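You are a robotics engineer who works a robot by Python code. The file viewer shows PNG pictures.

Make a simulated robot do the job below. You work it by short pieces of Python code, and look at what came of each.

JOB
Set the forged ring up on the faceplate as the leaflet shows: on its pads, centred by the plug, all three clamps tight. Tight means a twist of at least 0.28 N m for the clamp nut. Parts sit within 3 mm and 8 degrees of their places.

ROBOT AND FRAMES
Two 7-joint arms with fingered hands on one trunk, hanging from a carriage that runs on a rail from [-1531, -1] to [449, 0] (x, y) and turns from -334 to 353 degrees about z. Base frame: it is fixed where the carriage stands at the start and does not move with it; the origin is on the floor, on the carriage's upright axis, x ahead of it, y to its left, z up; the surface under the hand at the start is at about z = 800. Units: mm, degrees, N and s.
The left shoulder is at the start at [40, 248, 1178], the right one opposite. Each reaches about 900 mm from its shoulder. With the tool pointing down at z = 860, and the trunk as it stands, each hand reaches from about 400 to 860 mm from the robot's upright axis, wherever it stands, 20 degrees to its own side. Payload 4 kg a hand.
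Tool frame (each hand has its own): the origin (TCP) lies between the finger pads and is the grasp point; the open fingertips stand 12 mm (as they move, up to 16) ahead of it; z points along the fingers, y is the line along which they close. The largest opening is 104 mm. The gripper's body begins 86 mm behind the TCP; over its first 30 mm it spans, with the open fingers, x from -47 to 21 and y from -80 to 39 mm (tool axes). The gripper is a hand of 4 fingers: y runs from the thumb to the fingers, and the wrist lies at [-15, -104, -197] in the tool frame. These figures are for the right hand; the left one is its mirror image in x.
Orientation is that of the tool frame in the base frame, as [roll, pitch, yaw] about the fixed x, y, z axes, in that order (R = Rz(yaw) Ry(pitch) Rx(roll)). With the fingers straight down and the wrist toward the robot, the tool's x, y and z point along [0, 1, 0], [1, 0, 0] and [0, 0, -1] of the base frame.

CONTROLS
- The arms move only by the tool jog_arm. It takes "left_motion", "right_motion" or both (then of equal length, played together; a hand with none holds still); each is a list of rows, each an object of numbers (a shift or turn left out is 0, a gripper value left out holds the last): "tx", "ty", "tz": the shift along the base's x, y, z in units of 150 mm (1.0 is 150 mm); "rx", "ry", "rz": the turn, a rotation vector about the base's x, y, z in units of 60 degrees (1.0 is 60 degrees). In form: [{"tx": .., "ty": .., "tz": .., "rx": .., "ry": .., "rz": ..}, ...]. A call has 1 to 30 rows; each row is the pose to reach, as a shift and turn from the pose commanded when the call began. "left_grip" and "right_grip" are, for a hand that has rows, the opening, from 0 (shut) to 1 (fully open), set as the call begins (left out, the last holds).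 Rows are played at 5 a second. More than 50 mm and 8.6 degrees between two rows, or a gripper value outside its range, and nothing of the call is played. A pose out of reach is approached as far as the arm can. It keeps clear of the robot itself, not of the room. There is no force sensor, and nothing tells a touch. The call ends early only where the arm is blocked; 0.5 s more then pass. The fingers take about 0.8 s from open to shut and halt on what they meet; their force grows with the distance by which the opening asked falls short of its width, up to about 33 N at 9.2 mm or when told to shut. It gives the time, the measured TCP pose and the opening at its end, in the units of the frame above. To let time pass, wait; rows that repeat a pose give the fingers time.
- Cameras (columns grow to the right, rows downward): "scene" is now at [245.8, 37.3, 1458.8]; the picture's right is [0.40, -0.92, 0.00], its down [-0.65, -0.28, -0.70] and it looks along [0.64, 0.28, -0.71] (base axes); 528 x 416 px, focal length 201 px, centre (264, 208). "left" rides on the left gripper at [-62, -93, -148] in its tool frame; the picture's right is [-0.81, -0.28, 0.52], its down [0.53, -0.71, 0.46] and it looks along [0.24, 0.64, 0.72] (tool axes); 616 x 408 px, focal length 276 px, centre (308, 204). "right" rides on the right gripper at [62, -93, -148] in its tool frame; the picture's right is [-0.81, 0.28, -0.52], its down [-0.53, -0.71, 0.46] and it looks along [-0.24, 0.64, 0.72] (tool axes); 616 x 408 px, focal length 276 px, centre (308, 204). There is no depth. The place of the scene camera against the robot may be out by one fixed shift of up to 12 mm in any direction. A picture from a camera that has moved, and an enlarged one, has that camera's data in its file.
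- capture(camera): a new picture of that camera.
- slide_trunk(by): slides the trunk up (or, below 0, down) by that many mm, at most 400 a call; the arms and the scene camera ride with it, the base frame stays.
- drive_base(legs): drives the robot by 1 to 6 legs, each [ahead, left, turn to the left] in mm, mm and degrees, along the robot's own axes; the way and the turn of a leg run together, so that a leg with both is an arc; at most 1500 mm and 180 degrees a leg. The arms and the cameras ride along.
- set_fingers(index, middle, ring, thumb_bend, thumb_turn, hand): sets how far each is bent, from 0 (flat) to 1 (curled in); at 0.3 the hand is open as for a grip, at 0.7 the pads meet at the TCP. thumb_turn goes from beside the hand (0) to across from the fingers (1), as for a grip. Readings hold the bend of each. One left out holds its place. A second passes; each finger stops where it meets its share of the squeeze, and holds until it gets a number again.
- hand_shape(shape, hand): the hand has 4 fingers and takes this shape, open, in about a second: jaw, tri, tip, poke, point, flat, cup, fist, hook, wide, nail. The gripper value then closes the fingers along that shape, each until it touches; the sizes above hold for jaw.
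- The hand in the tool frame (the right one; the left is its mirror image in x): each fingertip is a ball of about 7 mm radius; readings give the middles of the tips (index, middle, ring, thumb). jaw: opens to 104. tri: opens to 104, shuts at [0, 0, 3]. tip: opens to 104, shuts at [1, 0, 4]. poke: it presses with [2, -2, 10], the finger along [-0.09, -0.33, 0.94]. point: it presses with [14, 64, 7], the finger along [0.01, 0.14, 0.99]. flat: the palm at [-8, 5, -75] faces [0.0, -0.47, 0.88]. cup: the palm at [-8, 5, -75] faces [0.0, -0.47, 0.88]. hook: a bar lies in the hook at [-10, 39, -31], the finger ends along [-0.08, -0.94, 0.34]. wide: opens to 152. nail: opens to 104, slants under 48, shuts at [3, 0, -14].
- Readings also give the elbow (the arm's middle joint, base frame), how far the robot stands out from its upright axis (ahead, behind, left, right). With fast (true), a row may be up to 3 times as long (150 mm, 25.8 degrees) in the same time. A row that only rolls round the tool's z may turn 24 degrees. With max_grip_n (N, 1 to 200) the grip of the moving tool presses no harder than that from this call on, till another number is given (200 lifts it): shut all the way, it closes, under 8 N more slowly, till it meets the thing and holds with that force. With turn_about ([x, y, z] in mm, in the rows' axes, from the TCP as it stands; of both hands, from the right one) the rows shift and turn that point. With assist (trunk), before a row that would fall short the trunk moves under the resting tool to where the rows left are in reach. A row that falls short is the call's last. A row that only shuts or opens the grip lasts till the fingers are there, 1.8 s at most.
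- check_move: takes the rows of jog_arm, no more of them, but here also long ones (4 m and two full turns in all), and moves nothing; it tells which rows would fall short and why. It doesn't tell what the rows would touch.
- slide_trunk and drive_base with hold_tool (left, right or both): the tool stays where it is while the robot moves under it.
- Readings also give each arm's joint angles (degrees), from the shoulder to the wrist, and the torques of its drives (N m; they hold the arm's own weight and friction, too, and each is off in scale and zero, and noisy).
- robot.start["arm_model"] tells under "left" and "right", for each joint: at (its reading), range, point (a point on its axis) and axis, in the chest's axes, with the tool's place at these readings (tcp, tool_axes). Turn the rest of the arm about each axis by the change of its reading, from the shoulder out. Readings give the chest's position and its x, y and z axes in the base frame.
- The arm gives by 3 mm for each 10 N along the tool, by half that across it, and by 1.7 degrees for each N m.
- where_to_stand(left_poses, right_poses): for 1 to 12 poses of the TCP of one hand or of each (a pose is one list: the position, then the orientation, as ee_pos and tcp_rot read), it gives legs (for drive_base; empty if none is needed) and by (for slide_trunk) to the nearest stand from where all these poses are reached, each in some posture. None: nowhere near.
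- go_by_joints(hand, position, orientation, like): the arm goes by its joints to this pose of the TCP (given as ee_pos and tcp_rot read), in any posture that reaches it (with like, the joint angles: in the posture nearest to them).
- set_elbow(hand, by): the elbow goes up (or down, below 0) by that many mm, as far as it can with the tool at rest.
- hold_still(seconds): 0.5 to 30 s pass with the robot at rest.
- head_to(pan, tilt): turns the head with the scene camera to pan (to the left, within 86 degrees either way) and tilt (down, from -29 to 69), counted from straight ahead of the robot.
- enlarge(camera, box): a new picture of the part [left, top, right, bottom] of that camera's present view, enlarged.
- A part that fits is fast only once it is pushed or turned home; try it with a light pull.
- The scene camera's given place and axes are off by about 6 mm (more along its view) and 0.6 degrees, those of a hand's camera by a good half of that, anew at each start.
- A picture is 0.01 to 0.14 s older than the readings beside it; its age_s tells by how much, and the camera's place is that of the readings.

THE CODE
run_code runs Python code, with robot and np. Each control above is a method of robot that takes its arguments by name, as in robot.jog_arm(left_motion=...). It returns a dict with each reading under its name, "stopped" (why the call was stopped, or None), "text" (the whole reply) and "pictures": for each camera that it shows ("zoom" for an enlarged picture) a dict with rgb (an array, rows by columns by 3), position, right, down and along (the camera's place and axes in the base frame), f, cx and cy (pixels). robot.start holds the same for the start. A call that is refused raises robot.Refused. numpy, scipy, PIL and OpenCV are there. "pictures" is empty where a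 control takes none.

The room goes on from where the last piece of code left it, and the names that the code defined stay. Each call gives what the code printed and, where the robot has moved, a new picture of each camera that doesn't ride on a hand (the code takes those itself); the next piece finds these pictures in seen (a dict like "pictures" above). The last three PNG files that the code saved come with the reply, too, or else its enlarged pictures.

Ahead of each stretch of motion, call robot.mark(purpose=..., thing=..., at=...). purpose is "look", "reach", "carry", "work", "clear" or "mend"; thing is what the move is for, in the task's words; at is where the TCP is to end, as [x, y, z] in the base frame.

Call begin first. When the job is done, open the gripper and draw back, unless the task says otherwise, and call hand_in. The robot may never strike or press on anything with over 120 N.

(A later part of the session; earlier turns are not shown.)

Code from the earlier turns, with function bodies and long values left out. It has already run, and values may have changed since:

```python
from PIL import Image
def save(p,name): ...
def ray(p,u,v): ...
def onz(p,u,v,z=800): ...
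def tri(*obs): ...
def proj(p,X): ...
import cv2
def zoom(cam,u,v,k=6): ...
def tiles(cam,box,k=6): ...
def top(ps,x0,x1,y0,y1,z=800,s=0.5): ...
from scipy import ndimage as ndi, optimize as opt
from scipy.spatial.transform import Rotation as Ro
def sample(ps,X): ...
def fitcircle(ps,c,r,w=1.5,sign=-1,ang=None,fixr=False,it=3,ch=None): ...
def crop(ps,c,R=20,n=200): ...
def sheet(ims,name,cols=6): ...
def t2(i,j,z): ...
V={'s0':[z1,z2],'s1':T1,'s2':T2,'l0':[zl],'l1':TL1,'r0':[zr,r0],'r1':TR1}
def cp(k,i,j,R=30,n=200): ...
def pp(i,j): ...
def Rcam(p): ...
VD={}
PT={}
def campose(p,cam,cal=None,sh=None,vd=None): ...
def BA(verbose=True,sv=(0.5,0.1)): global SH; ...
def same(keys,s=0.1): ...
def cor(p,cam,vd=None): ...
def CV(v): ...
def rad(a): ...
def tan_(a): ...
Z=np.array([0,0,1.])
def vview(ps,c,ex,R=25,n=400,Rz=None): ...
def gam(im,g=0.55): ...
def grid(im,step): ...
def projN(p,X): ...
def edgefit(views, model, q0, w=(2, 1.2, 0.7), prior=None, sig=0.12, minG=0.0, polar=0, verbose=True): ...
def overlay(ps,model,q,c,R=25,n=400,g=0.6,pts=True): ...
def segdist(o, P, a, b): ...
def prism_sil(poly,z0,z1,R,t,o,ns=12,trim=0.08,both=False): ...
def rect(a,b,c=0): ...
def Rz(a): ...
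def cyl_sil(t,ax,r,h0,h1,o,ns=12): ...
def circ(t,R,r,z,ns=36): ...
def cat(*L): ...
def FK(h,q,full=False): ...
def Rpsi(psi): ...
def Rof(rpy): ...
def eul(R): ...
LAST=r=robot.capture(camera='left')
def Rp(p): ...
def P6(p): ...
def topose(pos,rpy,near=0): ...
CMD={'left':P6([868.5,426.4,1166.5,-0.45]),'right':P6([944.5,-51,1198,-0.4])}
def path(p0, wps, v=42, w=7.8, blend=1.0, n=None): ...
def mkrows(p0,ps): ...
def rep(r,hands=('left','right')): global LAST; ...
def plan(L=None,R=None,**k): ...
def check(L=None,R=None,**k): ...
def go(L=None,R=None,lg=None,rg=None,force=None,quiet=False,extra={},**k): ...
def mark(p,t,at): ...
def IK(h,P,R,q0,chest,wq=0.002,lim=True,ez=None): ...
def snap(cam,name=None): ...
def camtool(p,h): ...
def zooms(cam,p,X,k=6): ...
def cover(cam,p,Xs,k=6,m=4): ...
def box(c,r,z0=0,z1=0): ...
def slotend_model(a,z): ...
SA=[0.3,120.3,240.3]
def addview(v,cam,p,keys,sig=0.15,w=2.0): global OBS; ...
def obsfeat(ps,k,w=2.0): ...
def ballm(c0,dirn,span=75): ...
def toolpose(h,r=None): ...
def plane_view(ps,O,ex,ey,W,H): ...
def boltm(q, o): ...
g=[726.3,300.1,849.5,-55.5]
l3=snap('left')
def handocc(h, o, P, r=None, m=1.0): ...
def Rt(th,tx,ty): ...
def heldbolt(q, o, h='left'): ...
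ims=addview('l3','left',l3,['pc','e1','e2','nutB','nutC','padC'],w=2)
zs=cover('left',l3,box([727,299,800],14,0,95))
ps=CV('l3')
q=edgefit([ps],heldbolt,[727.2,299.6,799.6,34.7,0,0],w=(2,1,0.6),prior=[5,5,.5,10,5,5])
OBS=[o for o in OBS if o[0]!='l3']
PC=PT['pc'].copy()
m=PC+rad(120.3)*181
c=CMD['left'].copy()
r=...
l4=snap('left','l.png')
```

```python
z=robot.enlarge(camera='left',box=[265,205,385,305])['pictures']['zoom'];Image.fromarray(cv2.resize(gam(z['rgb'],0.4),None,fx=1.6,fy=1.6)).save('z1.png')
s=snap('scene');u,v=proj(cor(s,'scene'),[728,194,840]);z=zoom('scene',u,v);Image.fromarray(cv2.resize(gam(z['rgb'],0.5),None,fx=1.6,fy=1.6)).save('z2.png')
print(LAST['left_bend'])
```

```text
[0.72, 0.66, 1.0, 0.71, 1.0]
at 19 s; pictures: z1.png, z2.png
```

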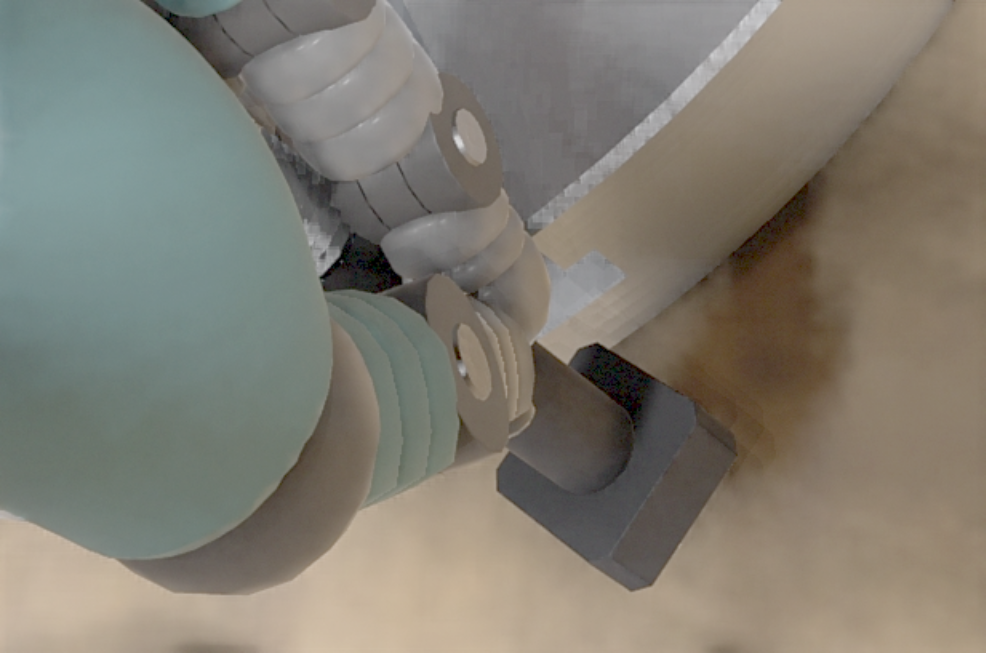

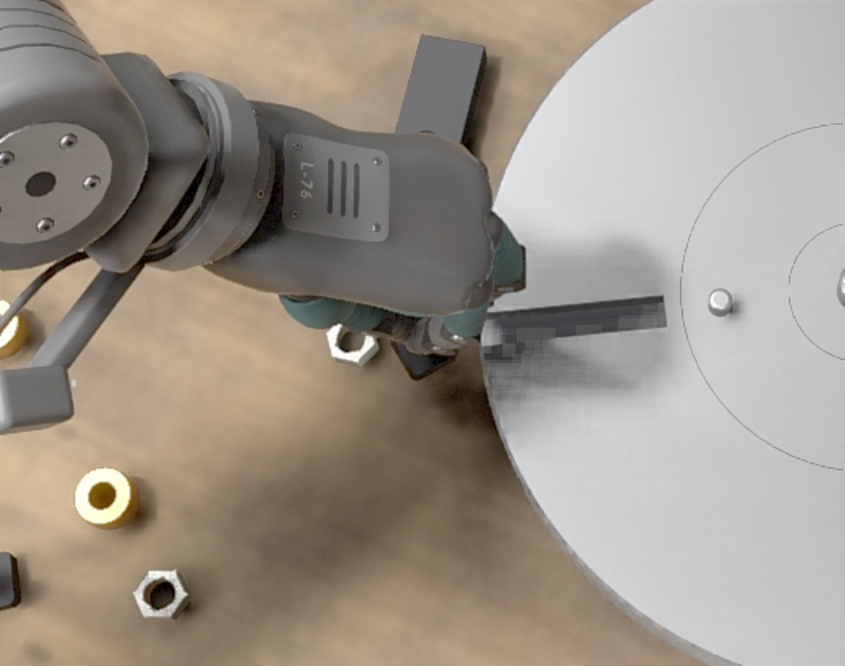

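```python
def edgefit(views,model,q0,w=(2,1.2,0.7),prior=None,qp=None,sig=0.12,minG=0.0,polar=0,verbose=True):
    q=np.array(q0,float);qp=np.array(q0 if qp is None else qp,float)
    for ww in w:
        data=[]
        for ps in views:
            o=ps[0]['position'];P,Tn,N,use=model(q,o);use=use.astype(int)
            d=P-o;L=np.linalg.norm(d,axis=1);d/=L[:,None];n=np.cross(Tn,d);n/=np.linalg.norm(n,axis=1)[:,None]+1e-9
            n*=np.sign((n*N).sum(1)+1e-9)[:,None]
            t=np.linspace(-ww,ww,41);st=t[1]-t[0]
            I=np.mean([sample(ps,P[:,None]+n[:,None]*t[None,:,None]+Tn[:,None]*k) for k in(-.4,-.2,0,.2,.4)],0)
            ok=~np.isnan(I).any((1,2))&(use>0);I=np.sqrt(np.nan_to_num(I)+2)
            px=np.median(L)/max(p['f'] for p in ps)
            G=ndi.gaussian_filter1d(I,max(px*0.8/st,1),axis=1,order=1,mode='nearest')/st
            g=np.linalg.norm(G,axis=2) if polar==0 else polar*G.sum(2)
            g=np.where((use==3)[:,None],G.sum(2),g);g=np.where((use==4)[:,None],-G.sum(2),g)
            Is=I.sum(2);g2=ndi.gaussian_filter1d(Is,max(0.5/st,2),axis=1,mode='nearest')-ndi.gaussian_filter1d(Is,max(px*0.6/st,0.7),axis=1,mode='nearest')
            g=np.where((use==2)[:,None],g2*5,g)
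            j=g.argmax(1);ok&=(j>0)&(j<40)&(g.max(1)>minG);jj=np.clip(j,1,39);ii=np.arange(len(j))
            a,b,c=g[ii,jj-1],g[ii,jj],g[ii,jj+1];sub=np.clip(0.5*(a-c)/(a-2*b+c-1e-9),-.5,.5)
            Q=P+n*(t[j]+sub*st)[:,None];dd=Q-o;dd/=np.linalg.norm(dd,axis=1)[:,None]
            m=np.cross(Tn,dd);m/=np.linalg.norm(m,axis=1)[:,None]+1e-9
            data.append((o,ok,Q,m,max(sig,px*0.7)))
        def res(x):
            r=[(((model(x,o)[0]-Q)*m).sum(1)/sg)[ok] for o,ok,Q,m,sg in data]
            r=np.concatenate(r);r=np.sign(r)*1.5*np.sqrt(np.log1p((r/1.5)**2))
            return r if prior is None else np.r_[r,2*(x-qp)/np.array(prior)]
        s=opt.least_squares(res,q,diff_step=None,x_scale=1.0);q=s.x
    edgefit.sd=2*np.sqrt(np.diag(np.linalg.pinv(s.jac.T@s.jac)));edgefit.cost=float(np.mean(s.fun**2))
    if verbose: print('fit',q,'sd',edgefit.sd,'n',[int(d[1].sum()) for d in data],'med',round(float(np.median(np.abs(s.fun))),2))
    edgefit.data=data
    return q
def Cc(p): return cor(p,p.get('cam','left'))
zs=cover('left',l4,box([728,194,800],22,0,100));ps4=[cor(z,'left') for z in zs]
zc=cor(z,'scene')
zl4=cor(robot.enlarge(camera='left',box=[265,205,385,305])['pictures']['zoom'],'left')
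# corners of the head picked in the enlarged picture (1.6x)
pts={(1,-1,0):None}
uv=np.array([[598,344],[693,402],[735,441],[652,586],[612,556],[497,490],[581,347]])/1.6
def hc(q):
    R=Rt(*q[3:6]);L=np.array([[11,-9,8],[-9,-11,8],[-9,-11,0],[-11,9,0],[-11,9,8]],float)
    return L
# vertices: far-right top pair, near-right pair, near-left
def f(q):
    R=Rt(*q[3:6]);L=np.array([[9,-11,8],[-9,-11,8],[-9,-11,0],[-11,9,0],[-11,9,8],[9,11,8],[11,-9,8]],float)
    L=np.array([[11,9,8],[11,-9,8],[11,-9,0],[-9,-11,0],[-9,-11,8],[-11,9,8],[9,11,8]],float)
    return np.r_[(projN(zl4,q[:3]+L@R.T)-uv).ravel(),(q[2]-815)*0.3]
best=min((opt.least_squares(f,[728,194,815,th,0,0]) for th in range(-180,180,45)),key=lambda s:s.cost);print(best.x,best.cost)
q=edgefit([ps4],heldbolt,best.x,w=(1.5,1,0.6),prior=[5,5,3,10,10,10])
sheet([overlay(ps4,heldbolt,q,q[:3]+Z*20,35,700,0.4),overlay([zc],heldbolt,q,q[:3]+Z*20,35,700,0.4)],'a.png')
T,R=toolpose('left');ax=Rt(*q[3:6])[:,2]
for hh in(0,50,93): print(R.T@(q[:3]+ax*hh-T))
```

```text
[ 727.01  195.21  818.33 -123.01    9.37    7.96] 26.288715375605687
fit [ 727.6   194.99  816.22 -124.11   11.71    9.95] sd [0.33 0.22 1.01 0.67 0.5  0.64] n [55] med 0.86
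[ 0.81 -1.11 48.58]
[ 4.08 11.75  0.37]
[  6.9   22.8  -41.09]
at 19 s; pictures: a.png
```

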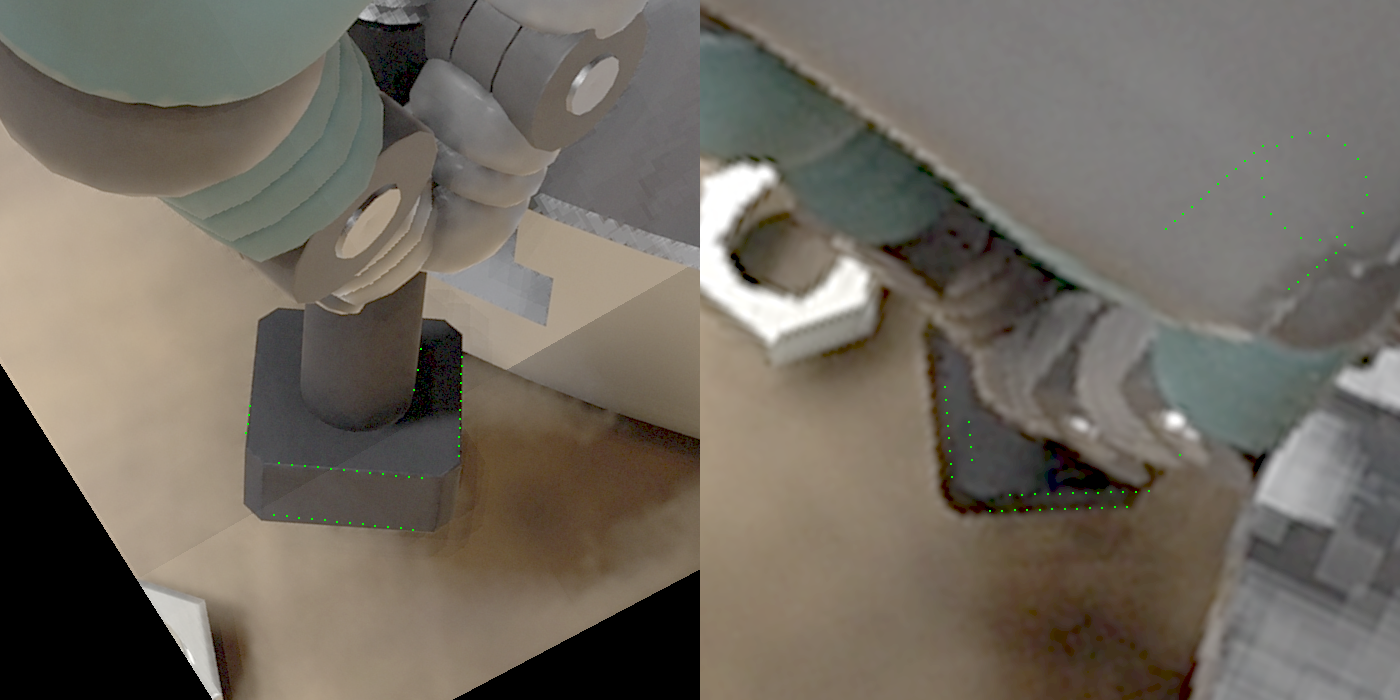

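```python
def handocc(h,o,P,r=None,m=0.0):
    r=LAST if r is None else r;T,R=toolpose(h,r);tp=np.array(r[h+'_fingertips']);s=1 if h=='left' else -1
    caps=[(tp[3]+[0,0,1],tp[3]+[0,-8,-14],8.5+m),(tp[3]+[0,-10,-18],tp[3]+[0,-22,-40],10.5+m),(tp[3]*[1,.6,1]+[0,-26,-48],np.array([0,-35,-90.]),19+m)]
    for i in range(3): caps+=[(tp[i],tp[i]+[0,12,-20],7.5+m),(tp[i]+[0,12,-20],tp[i]*[1,.5,1]+[0,28,-50],9+m)]
    use=np.ones(len(P),bool);d=P-o;L=np.linalg.norm(d,axis=1);d=d/L[:,None]
    for a,b,rr in caps:
        S=T+(a+(b-a)*np.linspace(0,1,10)[:,None])@R.T;w=S[None]-o;al=(w*d[:,None]).sum(2);e2=(w*w).sum(2)-al**2
        use&=~((e2<rr*rr)&(al<L[:,None]+2)).any(1)
    if np.linalg.norm(R.T@(o-T)-[-62*s,-93,-148])<15:
        x=(P-o)@R*[s,1,1];zc_=x@[0.2436,0.6428,0.7263];u=308+276*(x@[-0.8098,-0.2775,0.5171])/zc_;v=204+276*(x@[0.5339,-0.7141,0.4529])/zc_
        poly=np.float32([(-999,140),(60,172),(160,155),(228,128),(255,132),(290,170),(262,200),(285,225),(288,275),(262,290),(222,285),(205,318),(150,358),(125,999),(-999,999)])
        use&=np.array([cv2.pointPolygonTest(poly,(float(a),float(b)),False)<0 for a,b in zip(u,v)])
    else:
        for a,b,rr in [([8*s,5,-60],[10*s,-30,-120],42),([10*s,-30,-120],[15*s,-104,-197],48),([-62*s,-93,-148],[-20*s,-100,-190],22)]:
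            a=np.array(a,float);S=T+(a+(np.array(b)-a)*np.linspace(0,1,10)[:,None])@R.T;w=S[None]-o;al=(w*d[:,None]).sum(2);e2=(w*w).sum(2)-al**2
            use&=~((e2<rr*rr)&(al<L[:,None])).any(1)
    return use
class Cached:
    # wraps geometry(q,o)->(P,T,N,use) ; hand occlusion is worked out once for each camera place
    def __init__(s,f,h='left',m=0): s.f=f;s.h=h;s.c={};s.m=m
    def __call__(s,q,o):
        P,Tn,N,use=s.f(q,o);k=tuple(np.round(o,1))
        if k not in s.c or np.abs(s.c[k][0]-P).max()>1.0: s.c[k]=(P,handocc(s.h,o,P,m=s.m) if s.h else np.ones(len(P),bool))
        return P,Tn,N,use.astype(int)*s.c[k][1]
def seg(a,b,N,n=10,trim=0.1):
    a=np.array(a,float);b=np.array(b,float);t=(b-a)/np.linalg.norm(b-a)
    return a+(b-a)*np.linspace(trim,1-trim,n)[:,None],np.tile(t,(n,1)),np.tile(np.array(N,float),(n,1))
def convex_prism(poly,z0,z1,step=1.6):
    # edges of an upright prism with the normals of the two faces that meet there
    E=[];poly=np.array(poly,float);n=len(poly);Ns=[]
    for i in range(n):
        t=poly[(i+1)%n]-poly[i];Ns.append(np.r_[t[1],-t[0],0]/np.linalg.norm(t))
    for i in range(n):
        a,b=poly[i],poly[(i+1)%n];k=max(2,int(np.linalg.norm(b-a)/step));tr=min(0.3,1.0/np.linalg.norm(b-a))
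        for zz,nz in((z0,-Z),(z1,Z)):
            e=seg(np.r_[a,zz],np.r_[b,zz],Ns[i]+nz,k,tr);E.append(e+(np.tile(Ns[i],(k,1)),np.tile(nz,(k,1))))
        k=max(2,int((z1-z0)/step));e=seg(np.r_[a,z0],np.r_[a,z1],Ns[i]+Ns[i-1],k,min(.3,1/(z1-z0)));E.append(e+(np.tile(Ns[i],(k,1)),np.tile(Ns[i-1],(k,1))))
    return cat(*E)
def place(E,t,R,o,inner=True):
    P,Tn,N,n1,n2=[x@R.T for x in E];P=P+t;d=o-P;d/=np.linalg.norm(d,axis=1)[:,None]
    a=(n1*d).sum(1);b=(n2*d).sum(1);ang=(n1*n2).sum(1)
    sil=((a>0.05)&(b<=0.02))|((b>0.05)&(a<=0.02));inn=(a>0.1)&(b>0.1)&(ang<0.3)
    return P,Tn,N,sil|(inn&inner)
HEAD=convex_prism([(11,-9),(11,9),(9,11),(-9,11),(-11,9),(-11,-9),(-9,-11),(9,-11)],0,8)
def boltg(q,o):
    t=q[:3];R=Rt(*q[3:6]);ax=R[:,2]
    P,Tn,N,use=place(HEAD,t,R,o);use&=(segdist(o,P,t+ax*8,t+ax*93)>6.6)
    a=cyl_sil(t,ax,5.93,10,90,o,40);b=circ(t,R,5.05,93,18)
    return cat((P,Tn,N,use),a+(np.ones(len(a[0]),bool),),b+(np.ones(18,bool),))
q=edgefit([ps4,[zc]],Cached(boltg),q+[0,0,-3,0,0,0],w=(2,1.2,0.6),prior=[5,5,5,10,10,10])
heldbolt=Cached(boltg)
sheet([overlay(ps4,heldbolt,q,q[:3]+Z*20,35,700,0.4),overlay([zc],heldbolt,q,q[:3]+Z*20,35,700,0.4)],'a.png')
q1=edgefit([ps4],Cached(boltg),q,w=(1.2,0.6),prior=[5,5,5,10,10,10])
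T,R=toolpose('left');ax=Rt(*q[3:6])[:,2]
for hh in(0,50,93): print(R.T@(q[:3]+ax*hh-T))
```

```text
fit [ 726.25  195.6   817.73 -123.08   11.85   13.39] sd [0.3  0.18 0.6  0.48 0.47 0.64] n [76, 20] med 0.57
fit [ 726.22  195.77  818.14 -122.87   12.42   12.7 ] sd [0.37 0.23 0.77 0.5  0.47 0.63] n [77] med 0.59
[-0.14 -2.26 47.07]
[ 5.72 11.96 -0.5 ]
[ 10.75  24.2  -41.42]
at 19 s; pictures: a.png
```

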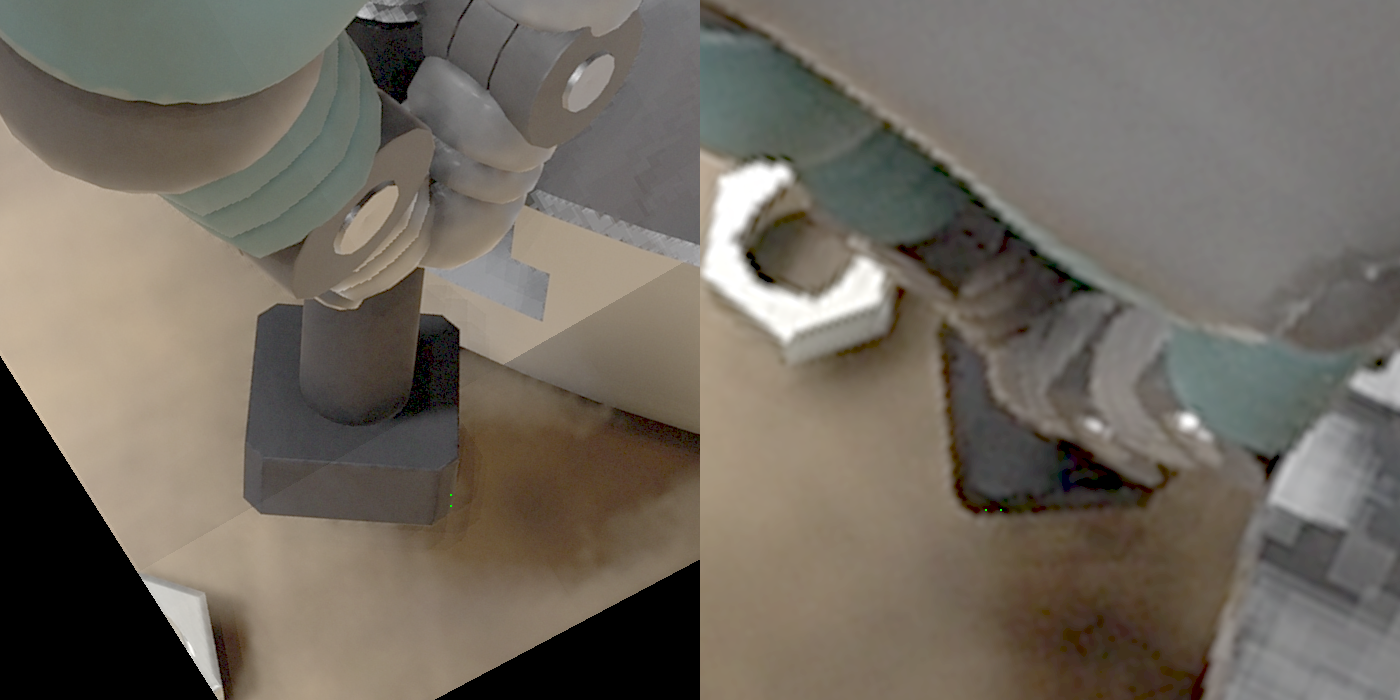

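```python
def overlay(ps,model,q,c,R=25,n=400,g=0.6,extra=None):
    o=ps[0]['position'];c=np.array(c,float);d=(c-o)/np.linalg.norm(c-o)
    ex=np.cross(d,Z) if abs(d[2])<0.999 else np.array([0,-1.,0]);ex/=np.linalg.norm(ex);ey=np.cross(d,ex);s=2*R/n
    im=gam(plane_view(ps,c-R*ex-R*ey,ex*s,ey*s,n,n),g).copy()
    def ij(P):
        P=o+(P-o)*(((c-o)@d)/((P-o)@d))[:,None];return np.c_[((P-c)@ex+R)/s,((P-c)@ey+R)/s]
    if model is not None:
        P,_,_,use=model(q,o)
        for i,j in np.round(ij(P[use>0])).astype(int):
            if 0<i<n-1 and 0<j<n-1: im[j-1:j+1,i-1:i+1]=(0,255,0)
    if extra is not None:
        for x,(i,j) in zip(extra,ij(np.array(extra))): cv2.circle(im,(int(i),int(j)),int(7/s*np.linalg.norm(c-o)/np.linalg.norm(x-o)),(255,0,255),1)
    return im
def tipsW(h,r=None):
    r=LAST if r is None else r;T,R=toolpose(h,r);return np.array(r[h+'_fingertips'])@R.T+T
sheet([overlay(ps4,heldbolt,q,q[:3]+Z*35,40,1000,0.4,tipsW('left'))],'a.png')
```

```text
at 19 s; pictures: a.png
```

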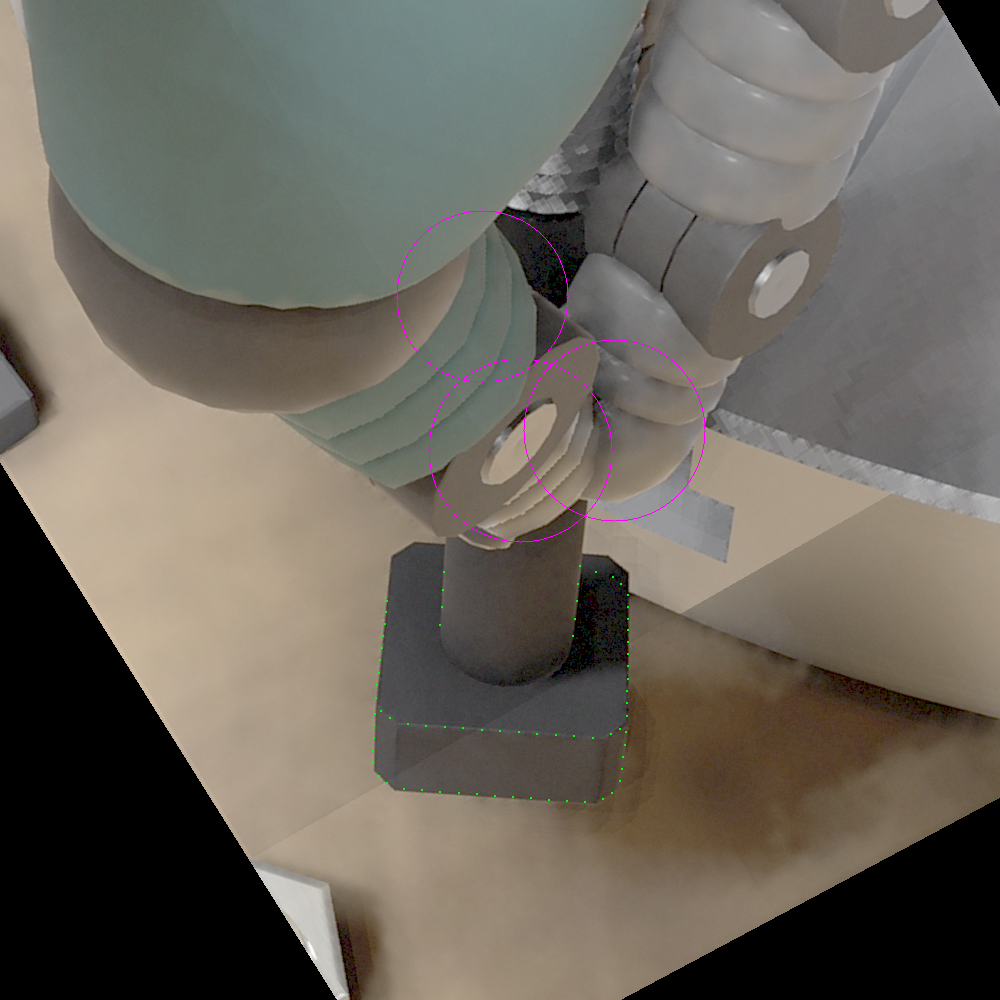

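```python
def boltfull(q,o,dims=None):
    a,c,th,r,L,ht=q[6:] if dims is None else dims
    t=q[:3];R=Rt(*q[3:6]);ax=R[:,2]
    H=list(HEAD);P=H[0].copy();P[:,2]*=th/8
    ab=np.abs(P[:,:2]);P[:,:2]=np.sign(P[:,:2])*np.where(ab>9,(a-c)+(ab-9)*c/2,ab*(a-c)/9);H[0]=P
    P,Tn,N,use=place(H,t,R,o);use&=(segdist(o,P,t+ax*8,t+ax*93)>6.6)
    A=cyl_sil(t,ax,r,11,90,o,40);b=circ(t,R,5.05,L,18)
    e=circ(t,R,r,th,40);f=circ(t,R,r,ht,40);vis=lambda x:((o-x[0])*x[2]).sum(1)/np.linalg.norm(o-x[0],axis=1)>0.1
    return cat((P,Tn,N,use),A+(np.ones(len(A[0]),bool),),b+(np.ones(18,bool),),e+(vis(e),),f+(vis(f),))
vs=[CV('l2'),CV('s2')]
q2=edgefit(vs,boltfull,[727.23,299.6,799.3,34.7,0,0,11,2,8.8,5.93,93.5,63],w=(2.5,1,0.5),prior=[3,3,3,5,.01,.01,1,1,2,1,3,5])
sheet([overlay(vs[0],boltfull,q2,q2[:3]+Z*10,20,700),overlay(vs[0],boltfull,q2,q2[:3]+Z*75,20,700)],'a.png')
```

```text
fit [727.21 299.61 799.17  34.74  -0.     0.    10.91   1.97   9.26   5.87  93.65  62.35] sd [0.06 0.03 0.29 0.39 0.01 0.01 0.04 0.16 0.26 0.03 0.31 0.31] n [198, 206] med 0.24
at 19 s; pictures: a.png
```

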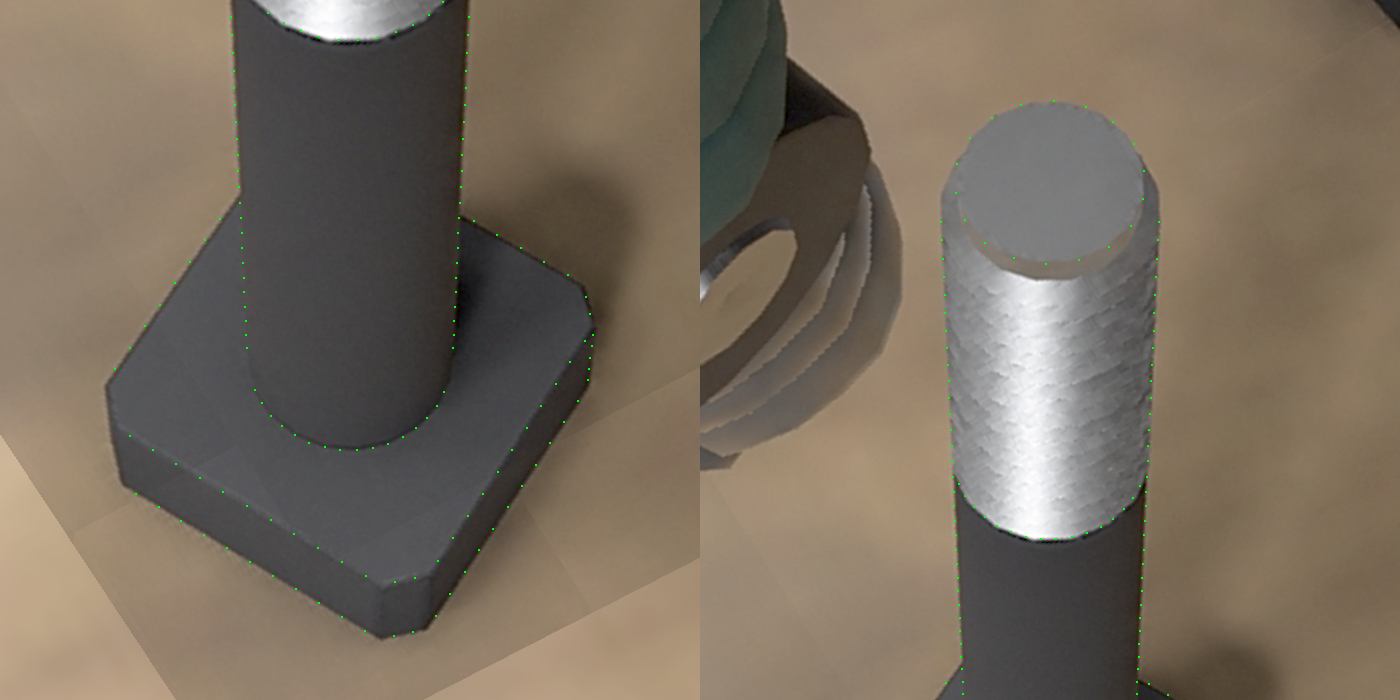

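```python
BD=(10.93,2,9.1,5.88,93.6,62.35)
boltg=lambda q,o:boltfull(q,o,BD)
def xf(E,t,R): return (E[0]@R.T+t,E[1]@R.T,E[2]@R.T)
def _plate():
    L=[];I=np.eye(3);O=np.zeros(3)
    for r,n in((30,48),(75,90)): e=circ(O,I,r,0,n);L.append(e+(np.full(n,2),))
    for a in(0,120,240):
        for s in(-1,1): L.append(seg(rad(a)*82+tan_(a)*7*s,rad(a)*157+tan_(a)*7*s,tan_(a)*s,26,0.02)+(np.full(26,1),))
        L.append(seg(rad(a)*82-tan_(a)*7,rad(a)*82+tan_(a)*7,-rad(a),8)+(np.full(8,1),))
    return cat(*L)
PLT=_plate()
def mouth(a):
    L=[];rr=lambda y:rad(a)*np.sqrt(160**2-y*y)+tan_(a)*y
    for s in(-1,1):
        L+=[seg(rr(7*s)-2.5*Z,rr(7*s)-12*Z,tan_(a)*s,7),seg(rr(11.5*s)-12*Z,rr(11.5*s)-22*Z,tan_(a)*s,7),seg(rr(7*s)-12*Z,rr(11.5*s)-12*Z,Z,4,.2),seg(rr(0)-22*Z,rr(11.5*s)-22*Z,-Z,8)]
    return cat(*L)
MO={a:mouth(a) for a in(0,120,240)}
OCC=[] # capsules (a,b,r) of things that stand on the plate
def occl(o,P,caps):
    use=np.ones(len(P),bool);d=P-o;L=np.linalg.norm(d,axis=1);d=d/L[:,None]
    for a,b,rr in caps:
        a=np.array(a,float);S=a+(np.array(b)-a)*np.linspace(0,1,max(2,int(np.linalg.norm(np.array(b)-a)/rr*2)))[:,None];w=S[None]-o;al=(w*d[:,None]).sum(2);e2=(w*w).sum(2)-al**2
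        use&=~((e2<rr*rr)&(al<L[:,None]+rr*.5)).any(1)
    return use
def plateg(q,o):
    t=q[:3];R=Rt(*q[3:6]);L=[xf(PLT,t,R)+(PLT[3],)]
    for a in MO:
        e=xf(MO[a],t,R);v=o-e[0][0];L.append(e+(np.full(len(e[0]),int((R@rad(a))@v/np.linalg.norm(v)>0.08)),))
    return cat(*L)
class PlateM(Cached):
    def __init__(s,h='left',caps=[]): super().__init__(plateg,h,2);s.caps=caps;s.c2={}
    def __call__(s,q,o):
        P,Tn,N,use=super().__call__(q,o);k=tuple(np.round(o,1))
        if k not in s.c2: s.c2[k]=occl(o,P,s.caps+OCC+[(PC,PC+Z*22,11.5)]+[(PC+rad(a)*60,PC+rad(a)*60+Z*10,6.5) for a in SA])
        return P,Tn,N,use*s.c2[k]
QP=np.r_[PC,0.3,0,0]
qp=edgefit([CV('l2'),CV('s2'),CV('s1'),CV('r1')],PlateM(None),QP,w=(1,0.6),prior=[3,3,3,1,.01,.01]);QP=qp.copy();PC=QP[:3].copy();SA=[QP[3]+a for a in(0,120,240)]
def rimpts(): return [PC+rad(a)*160+Z*z for a in range(0,360,20) for z in(0,-25)]
ps4+=[cor(z,'left') for z in tiles('left',[230,60,400,260],4)]
heldbolt=Cached(boltg)
q=edgefit([ps4],heldbolt,[727.6,195,815,-124,10,8],w=(2,1.2,0.6),prior=[5,5,5,10,10,10])
pm_=PlateM();qp=edgefit([ps4],pm_,QP,w=(2,1.2,0.6),prior=[1,1,1,.15,.15,.15])
sheet([overlay(ps4,heldbolt,q,q[:3]+Z*35,40,800,0.4,tipsW('left')),overlay(ps4,pm_,qp,PC+rad(120)*80,100,800,0.6)],'a.png')
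T,R=toolpose('left');ax=Rt(*q[3:6])[:,2]
for hh in(0,50,93): print(R.T@(q[:3]+ax*hh-T))
```

```text
fit [819.86  36.57 835.23   0.2   -0.    -0.  ] sd [0.04 0.04 0.05 0.01 0.01 0.01] n [358, 315, 318, 134] med 0.18
fit [ 726.72  195.52  818.32 -122.68    9.57    7.89] sd [0.23 0.14 0.56 0.46 0.27 0.35] n [92] med 0.46
fit [820.64  36.08 837.59   0.25   0.11   0.05] sd [0.22 0.36 0.29 0.06 0.08 0.11] n [123] med 0.5
[ 0.26 -1.98 46.48]
[ 2.78  8.48 -2.35]
[  4.95  17.48 -44.34]
at 19 s; pictures: a.png
```

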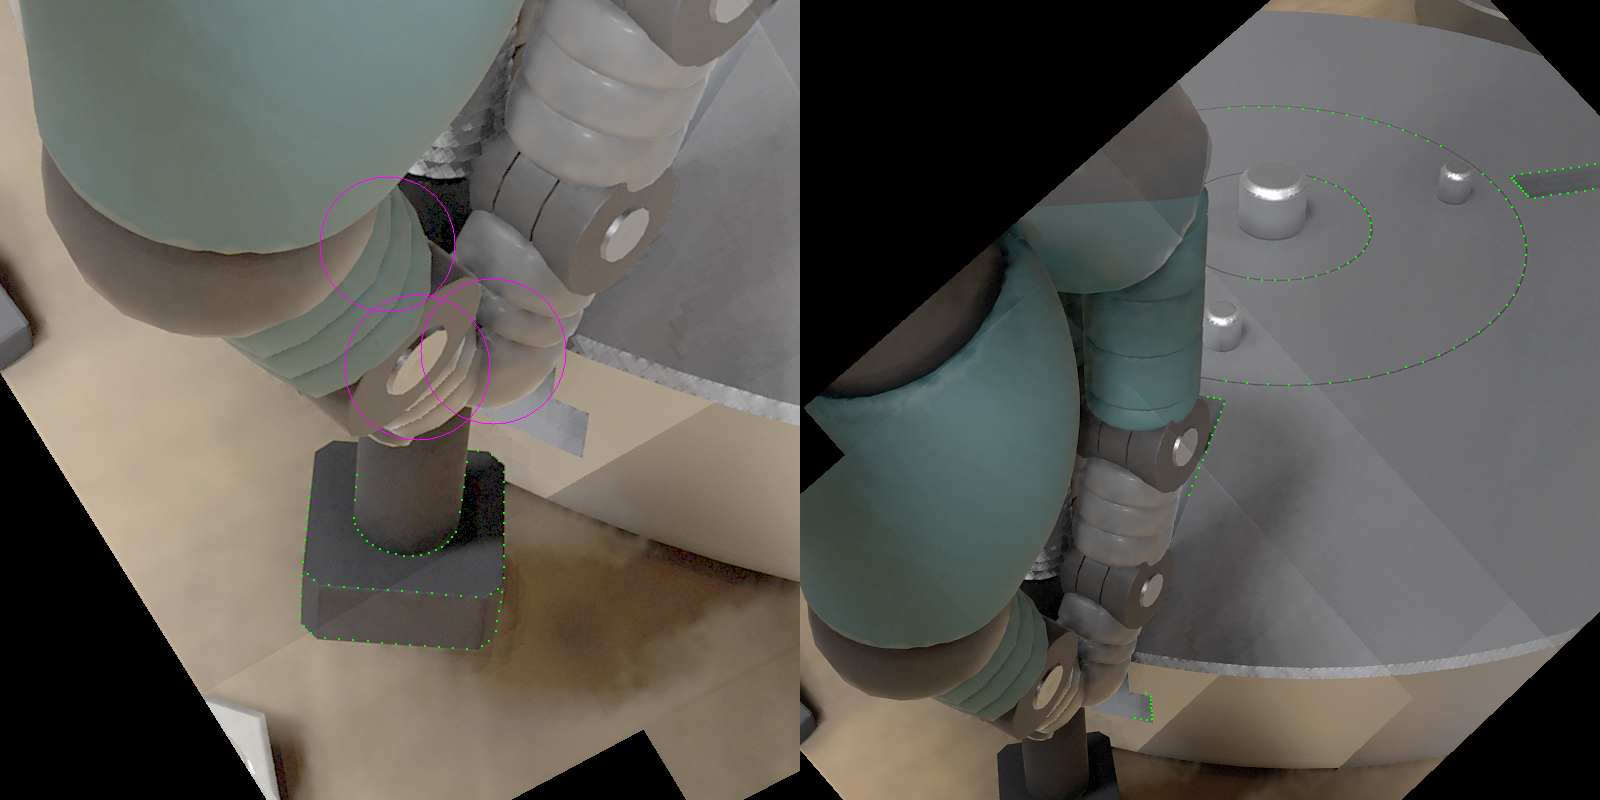

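```python
def moveps(ps,qa,qb):
    # carry the pictures' cameras so that pose qa lands on qb
    D=Rt(*qb[3:6])@Rt(*qa[3:6]).T;out=[]
    for p in ps:
        p=dict(p);p['position']=qb[:3]+D@(p['position']-qa[:3])
        for k in('right','down','along'): p[k]=D@p[k]
        out.append(p)
    return out
def selfloc(ps,h='left',caps=[],w=(3,1.5,0.7),pr=(1.2,1.2,1.2,.15,.15,.15)):
    m=PlateM(h,caps);qp=edgefit([ps],m,QP,w=w,prior=pr);selfloc.m=m
    return moveps(ps,qp,QP)
def look(cam,Xs,k=6,plate=True,kp=4,caps=[],h='left'):
    p=snap(cam);zs=cover(cam,p,Xs,k) if len(Xs) else []
    if plate: zs+=cover(cam,p,rimpts(),kp)
    ps=[cor(z,cam) for z in zs]
    return selfloc(ps,h,caps) if plate else ps
def carry(h,q,qd):
    # hand pose that takes the held part from pose q to qd
    D=Rt(*qd[3:6])@Rt(*q[3:6]).T;c=CMD[h];P=np.array(qd[:3])+D@(c[:3]-q[:3])
    return topose(P,eul(D@Rp(c)),c[3]+qd[3]-q[3])
pl=moveps(ps4,qp,QP);psc=look('scene',box([728,194,815],20,0,20),kp=6)
q=edgefit([pl,psc],Cached(boltg),q+np.r_[QP[:3]-qp[:3],0,0,0],w=(1.5,1,0.6),prior=[5,5,5,10,10,10])
a=SA[1];qd=np.r_[PC+rad(a)*178-21.5*Z,a-270,0,0];tgt=carry('left',q,qd);print(tgt)
check(L=[tgt,tgt-np.r_[rad(a)*85,0,0,0]])
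```

```text
fit [819.88  36.77 834.75   0.22   0.    -0.01] sd [0.23 0.08 0.73 0.04 0.14 0.13] n [314] med 0.21
fit [ 726.14  195.93  815.27 -122.93    9.07    8.33] sd [0.24 0.14 0.46 0.4  0.35 0.46] n [99, 24] med 0.31
[728.16 197.68 862.46 -90.38 -11.86  -3.34]
{'left': 8} every row is in reach
left fingertips at the last pose, as now bent (base frame): [[762.0, 121.0, 861.0], [780.0, 113.0, 861.0], [791.0, 141.0, 928.0], [767.0, 128.0, 861.0]]
at 19 s; pictures: scene, 165_zoom.png, 166_zoom.png, 167_zoom.png
```

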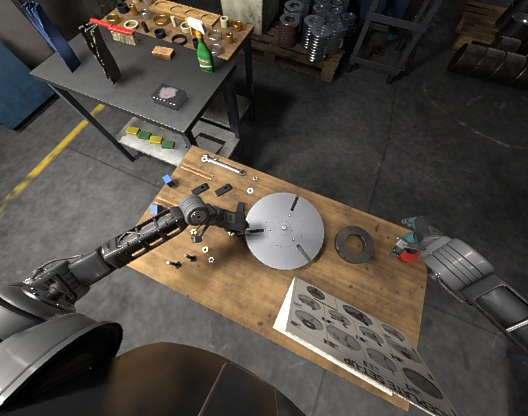

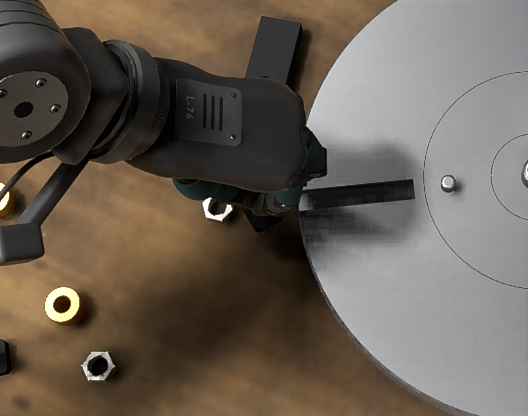

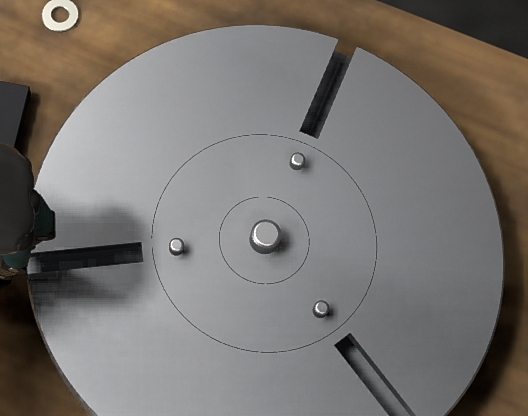

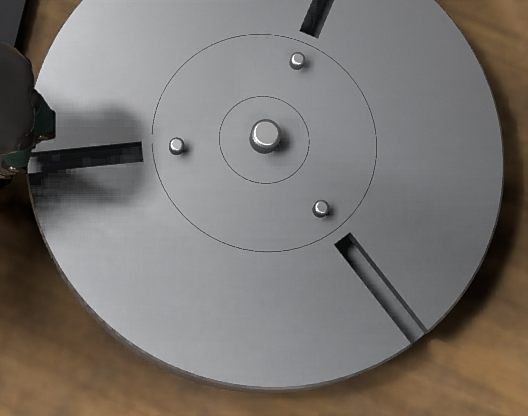

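```python
mark('mend','T-bolt',tgt)
r=go(L=[tgt],w=6);print(r['left_fingertips'])
def rel(q,a): 
    d=q[:3]-PC;t=Rt(*q[3:6])[:,2];return 'r %.2f side %.2f z %.2f dth %.1f lean_r %.1f lean_t %.1f'%(d@rad(a),d@tan_(a),d[2],(q[3]-a+45)%90-45,np.degrees(t@rad(a)),np.degrees(t@tan_(a)))
def measbolt(qd,a,scene=True,w=(2.5,1.2,0.6)):
    cap=[(qd[:3]+Z*5,qd[:3]+Z*6,17),(qd[:3],qd[:3]+Z*93,7)]
    pl=look('left',box(qd,18,-3,75),caps=cap);vs=[pl]
    if scene: vs.append(look('scene',box(qd,20,0,20),kp=6,caps=cap))
    m=Cached(boltg);q=edgefit(vs,m,qd,w=w,prior=[4,4,3,8,5,5]);print(rel(q,a))
    sheet([overlay(v,m,q,q[:3]+Z*20,35,700,0.45) for v in vs],'a.png')
    return q,vs
q,vs=measbolt(qd,a)
```

```text
left t 21.3 pose [727.   196.1  862.9  -90.16 -11.9   -3.49] err [-1.16 -1.58  0.44  0.21 -0.04 -0.16] open 2.1 
   q [-8.3, 44.2, -19.9, 104.3, 86.5, -62.0, -83.6] elb [415.1, 465.6, 1124.7] tq [7.17, 6.88, 5.1, 5.79, 0.8, 0.27, 0.1]
[[-7.7, 2.0, 1.4], [10.1, 10.5, 5.1], [25.2, -4.1, -66.7], [-2.6, -4.8, 0.4]]
fit [818.96  35.9  836.64   0.23  -0.05   0.  ] sd [0.31 1.01 0.51 0.13 0.11 0.14] n [51] med 0.28
fit [819.87  36.73 834.62   0.22  -0.     0.  ] sd [0.23 0.08 0.73 0.04 0.14 0.13] n [317] med 0.21
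fit [ 729.84  190.98  815.09 -149.84    0.34   -0.94] sd [0.09 0.15 0.22 0.39 0.32 0.15] n [108, 47] med 0.42
r 178.74 side 0.14 z -20.13 dth -0.0 lean_r 0.2 lean_t 1.0
at 21 s; pictures: scene, a.png
```

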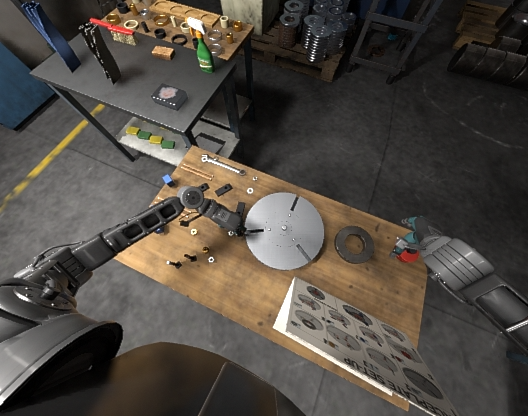

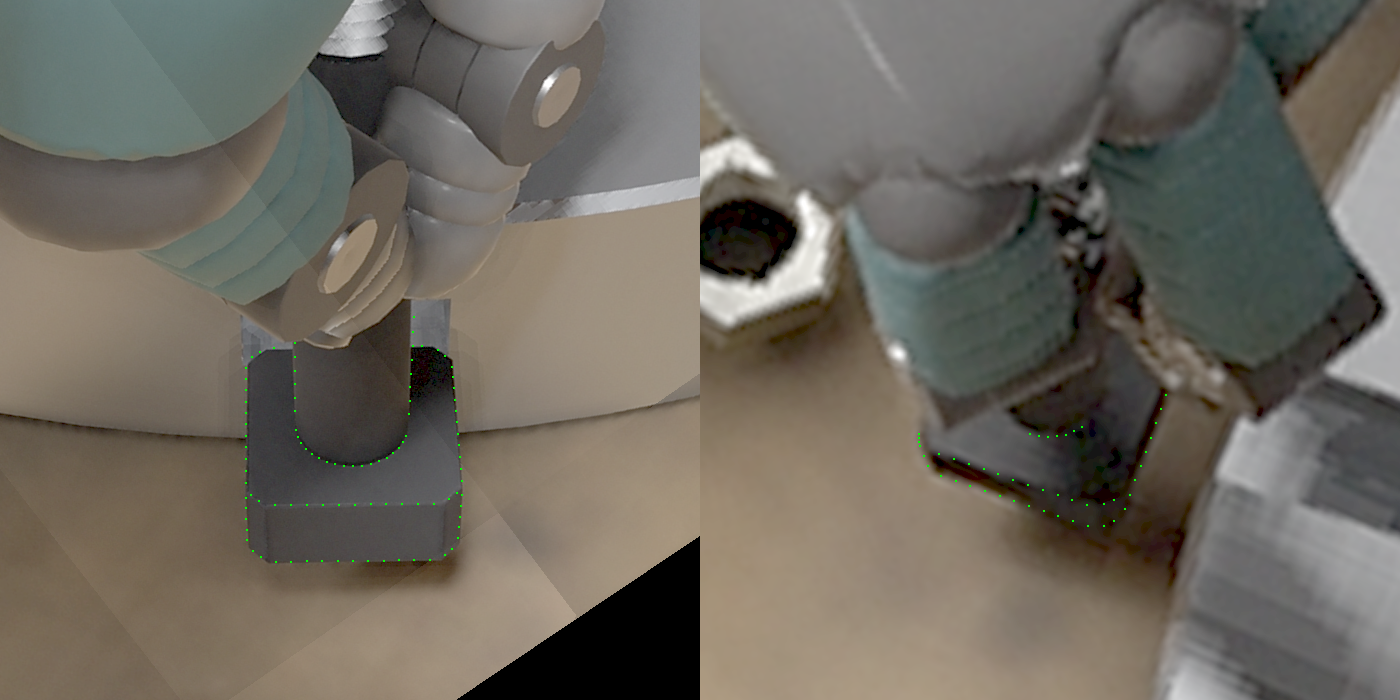

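```python
def rimg(q,o):
    t=QP[:3];R=np.eye(3);L=[]
    for r_,z_,need in((q[0],0,False),(q[1],q[2],True),(q[1],q[3],True)):
        e=circ(t,R,r_,z_,180);v=o-e[0];f=(v*e[2]).sum(1)/np.linalg.norm(v,axis=1);an=(np.arange(180)*2+60)%120-60
        L.append(e+((f>0.1)&(np.abs(an)>5),))
    return cat(*L)
l2ps=[cor(p,'left',VD['l2']) for p in V['l2']]
plw=vs[0]
qq=edgefit([plw,moveps(ps4,qp,QP)],Cached(rimg,None),[158,160,-2,-36],w=(1.5,1,0.6),prior=[1,.05,1,2])
c=PC+rad(135)*160-18*Z
sheet([overlay(plw,rimg,qq,c,40,600),overlay(plw,rimg,qq,PC+rad(120)*100,120,600),overlay(moveps(ps4,qp,QP),rimg,qq,c,40,600)],'a.png')
```

```text
fit [158.54 159.99  -1.63 -34.5 ] sd [0.06 0.05 0.1  0.12] n [141, 80] med 0.72
at 21 s; pictures: a.png
```

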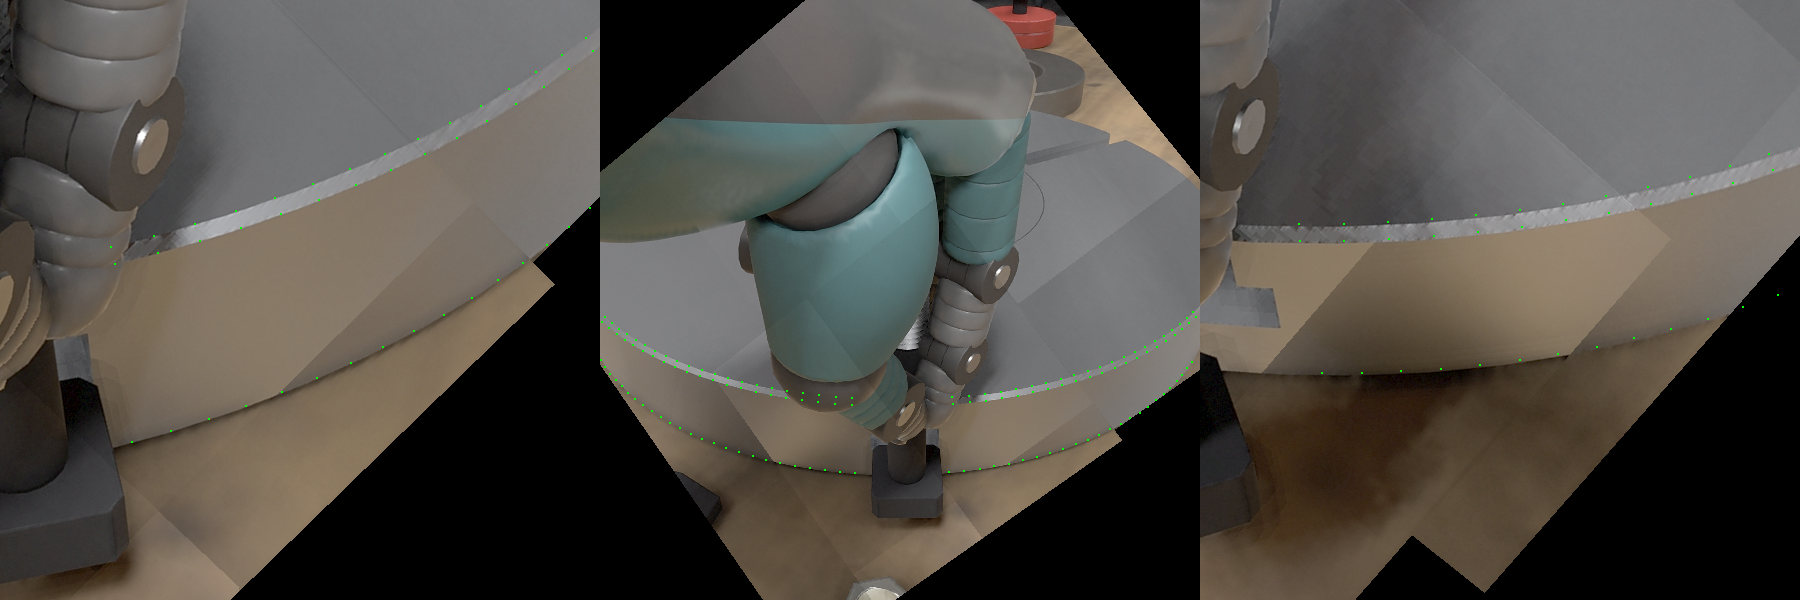

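```python
def plateg(q,o):
    t=q[:3];R=Rt(*q[3:6]);L=[xf(PLT,t,R)+(PLT[3],)]
    for a in MO:
        e=xf(MO[a],t,R);v=o-e[0][0];L.append(e+(np.full(len(e[0]),int((R@rad(a))@v/np.linalg.norm(v)>0.08)),))
    for r_,z_ in((158.4,0),(159.9,-1.5),(159.9,-34.5)):
        e=circ(t,R,r_,z_,180);v=o-e[0];f=(v*e[2]).sum(1)/np.linalg.norm(v,axis=1);an=(np.arange(180)*2+60)%120-60
        L.append(e+((((f>0.1)|((z_==-1.5)&(f<-0.05)&(f>-0.6))|((z_==0)&(f<-0.75)))&(np.abs(an)>3.5)).astype(int),))
    return cat(*L)
def measbolt(qd,a,scene=True,w=(2.5,1.2,0.6)):
    cap=[(qd[:3]+Z*5,qd[:3]+Z*6,15),(qd[:3],qd[:3]+Z*93,7)]
    pl=look('left',box(qd,22,-3,75),caps=cap,kp=5);vs=[pl];mp=selfloc.m
    m=Cached(boltg);q=edgefit(vs,m,qd,w=w,prior=[4,4,3,8,5,5]);print(rel(q,a))
    ims=[overlay(pl,m,q,q[:3]+Z*20,35,600,0.45),overlay(pl,mp,QP,q[:3]+Z*20,90,600,0.6)]
    if scene:
        vs.append(look('scene',box(qd,20,0,20),kp=6,caps=cap));q=edgefit(vs,m,q,w=w[1:],prior=[4,4,3,8,5,5]);print(rel(q,a));ims.append(overlay(vs[1],m,q,q[:3]+Z*20,35,600,0.45))
    sheet(ims,'a.png')
    return q,vs
q,vs=measbolt(q,a)
```

```text
fit [818.9   35.7  836.5    0.23  -0.12   0.01] sd [0.06 0.14 0.15 0.06 0.04 0.05] n [203] med 0.24
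fit [ 729.74  191.47  815.62 -149.86    1.02   -0.65] sd [0.16 0.29 0.44 0.4  0.36 0.19] n [108] med 0.6
r 179.21 side -0.03 z -19.60 dth -0.1 lean_r -0.5 lean_t 1.1
fit [820.06  36.69 833.71   0.22  -0.04   0.1 ] sd [0.18 0.08 0.49 0.04 0.12 0.11] n [425] med 0.25
fit [ 729.86  191.27  815.41 -149.9     0.72   -0.82] sd [0.1  0.16 0.24 0.39 0.33 0.16] n [108, 44] med 0.45
r 178.97 side -0.02 z -19.82 dth -0.1 lean_r -0.2 lean_t 1.1
at 21 s; pictures: a.png
```

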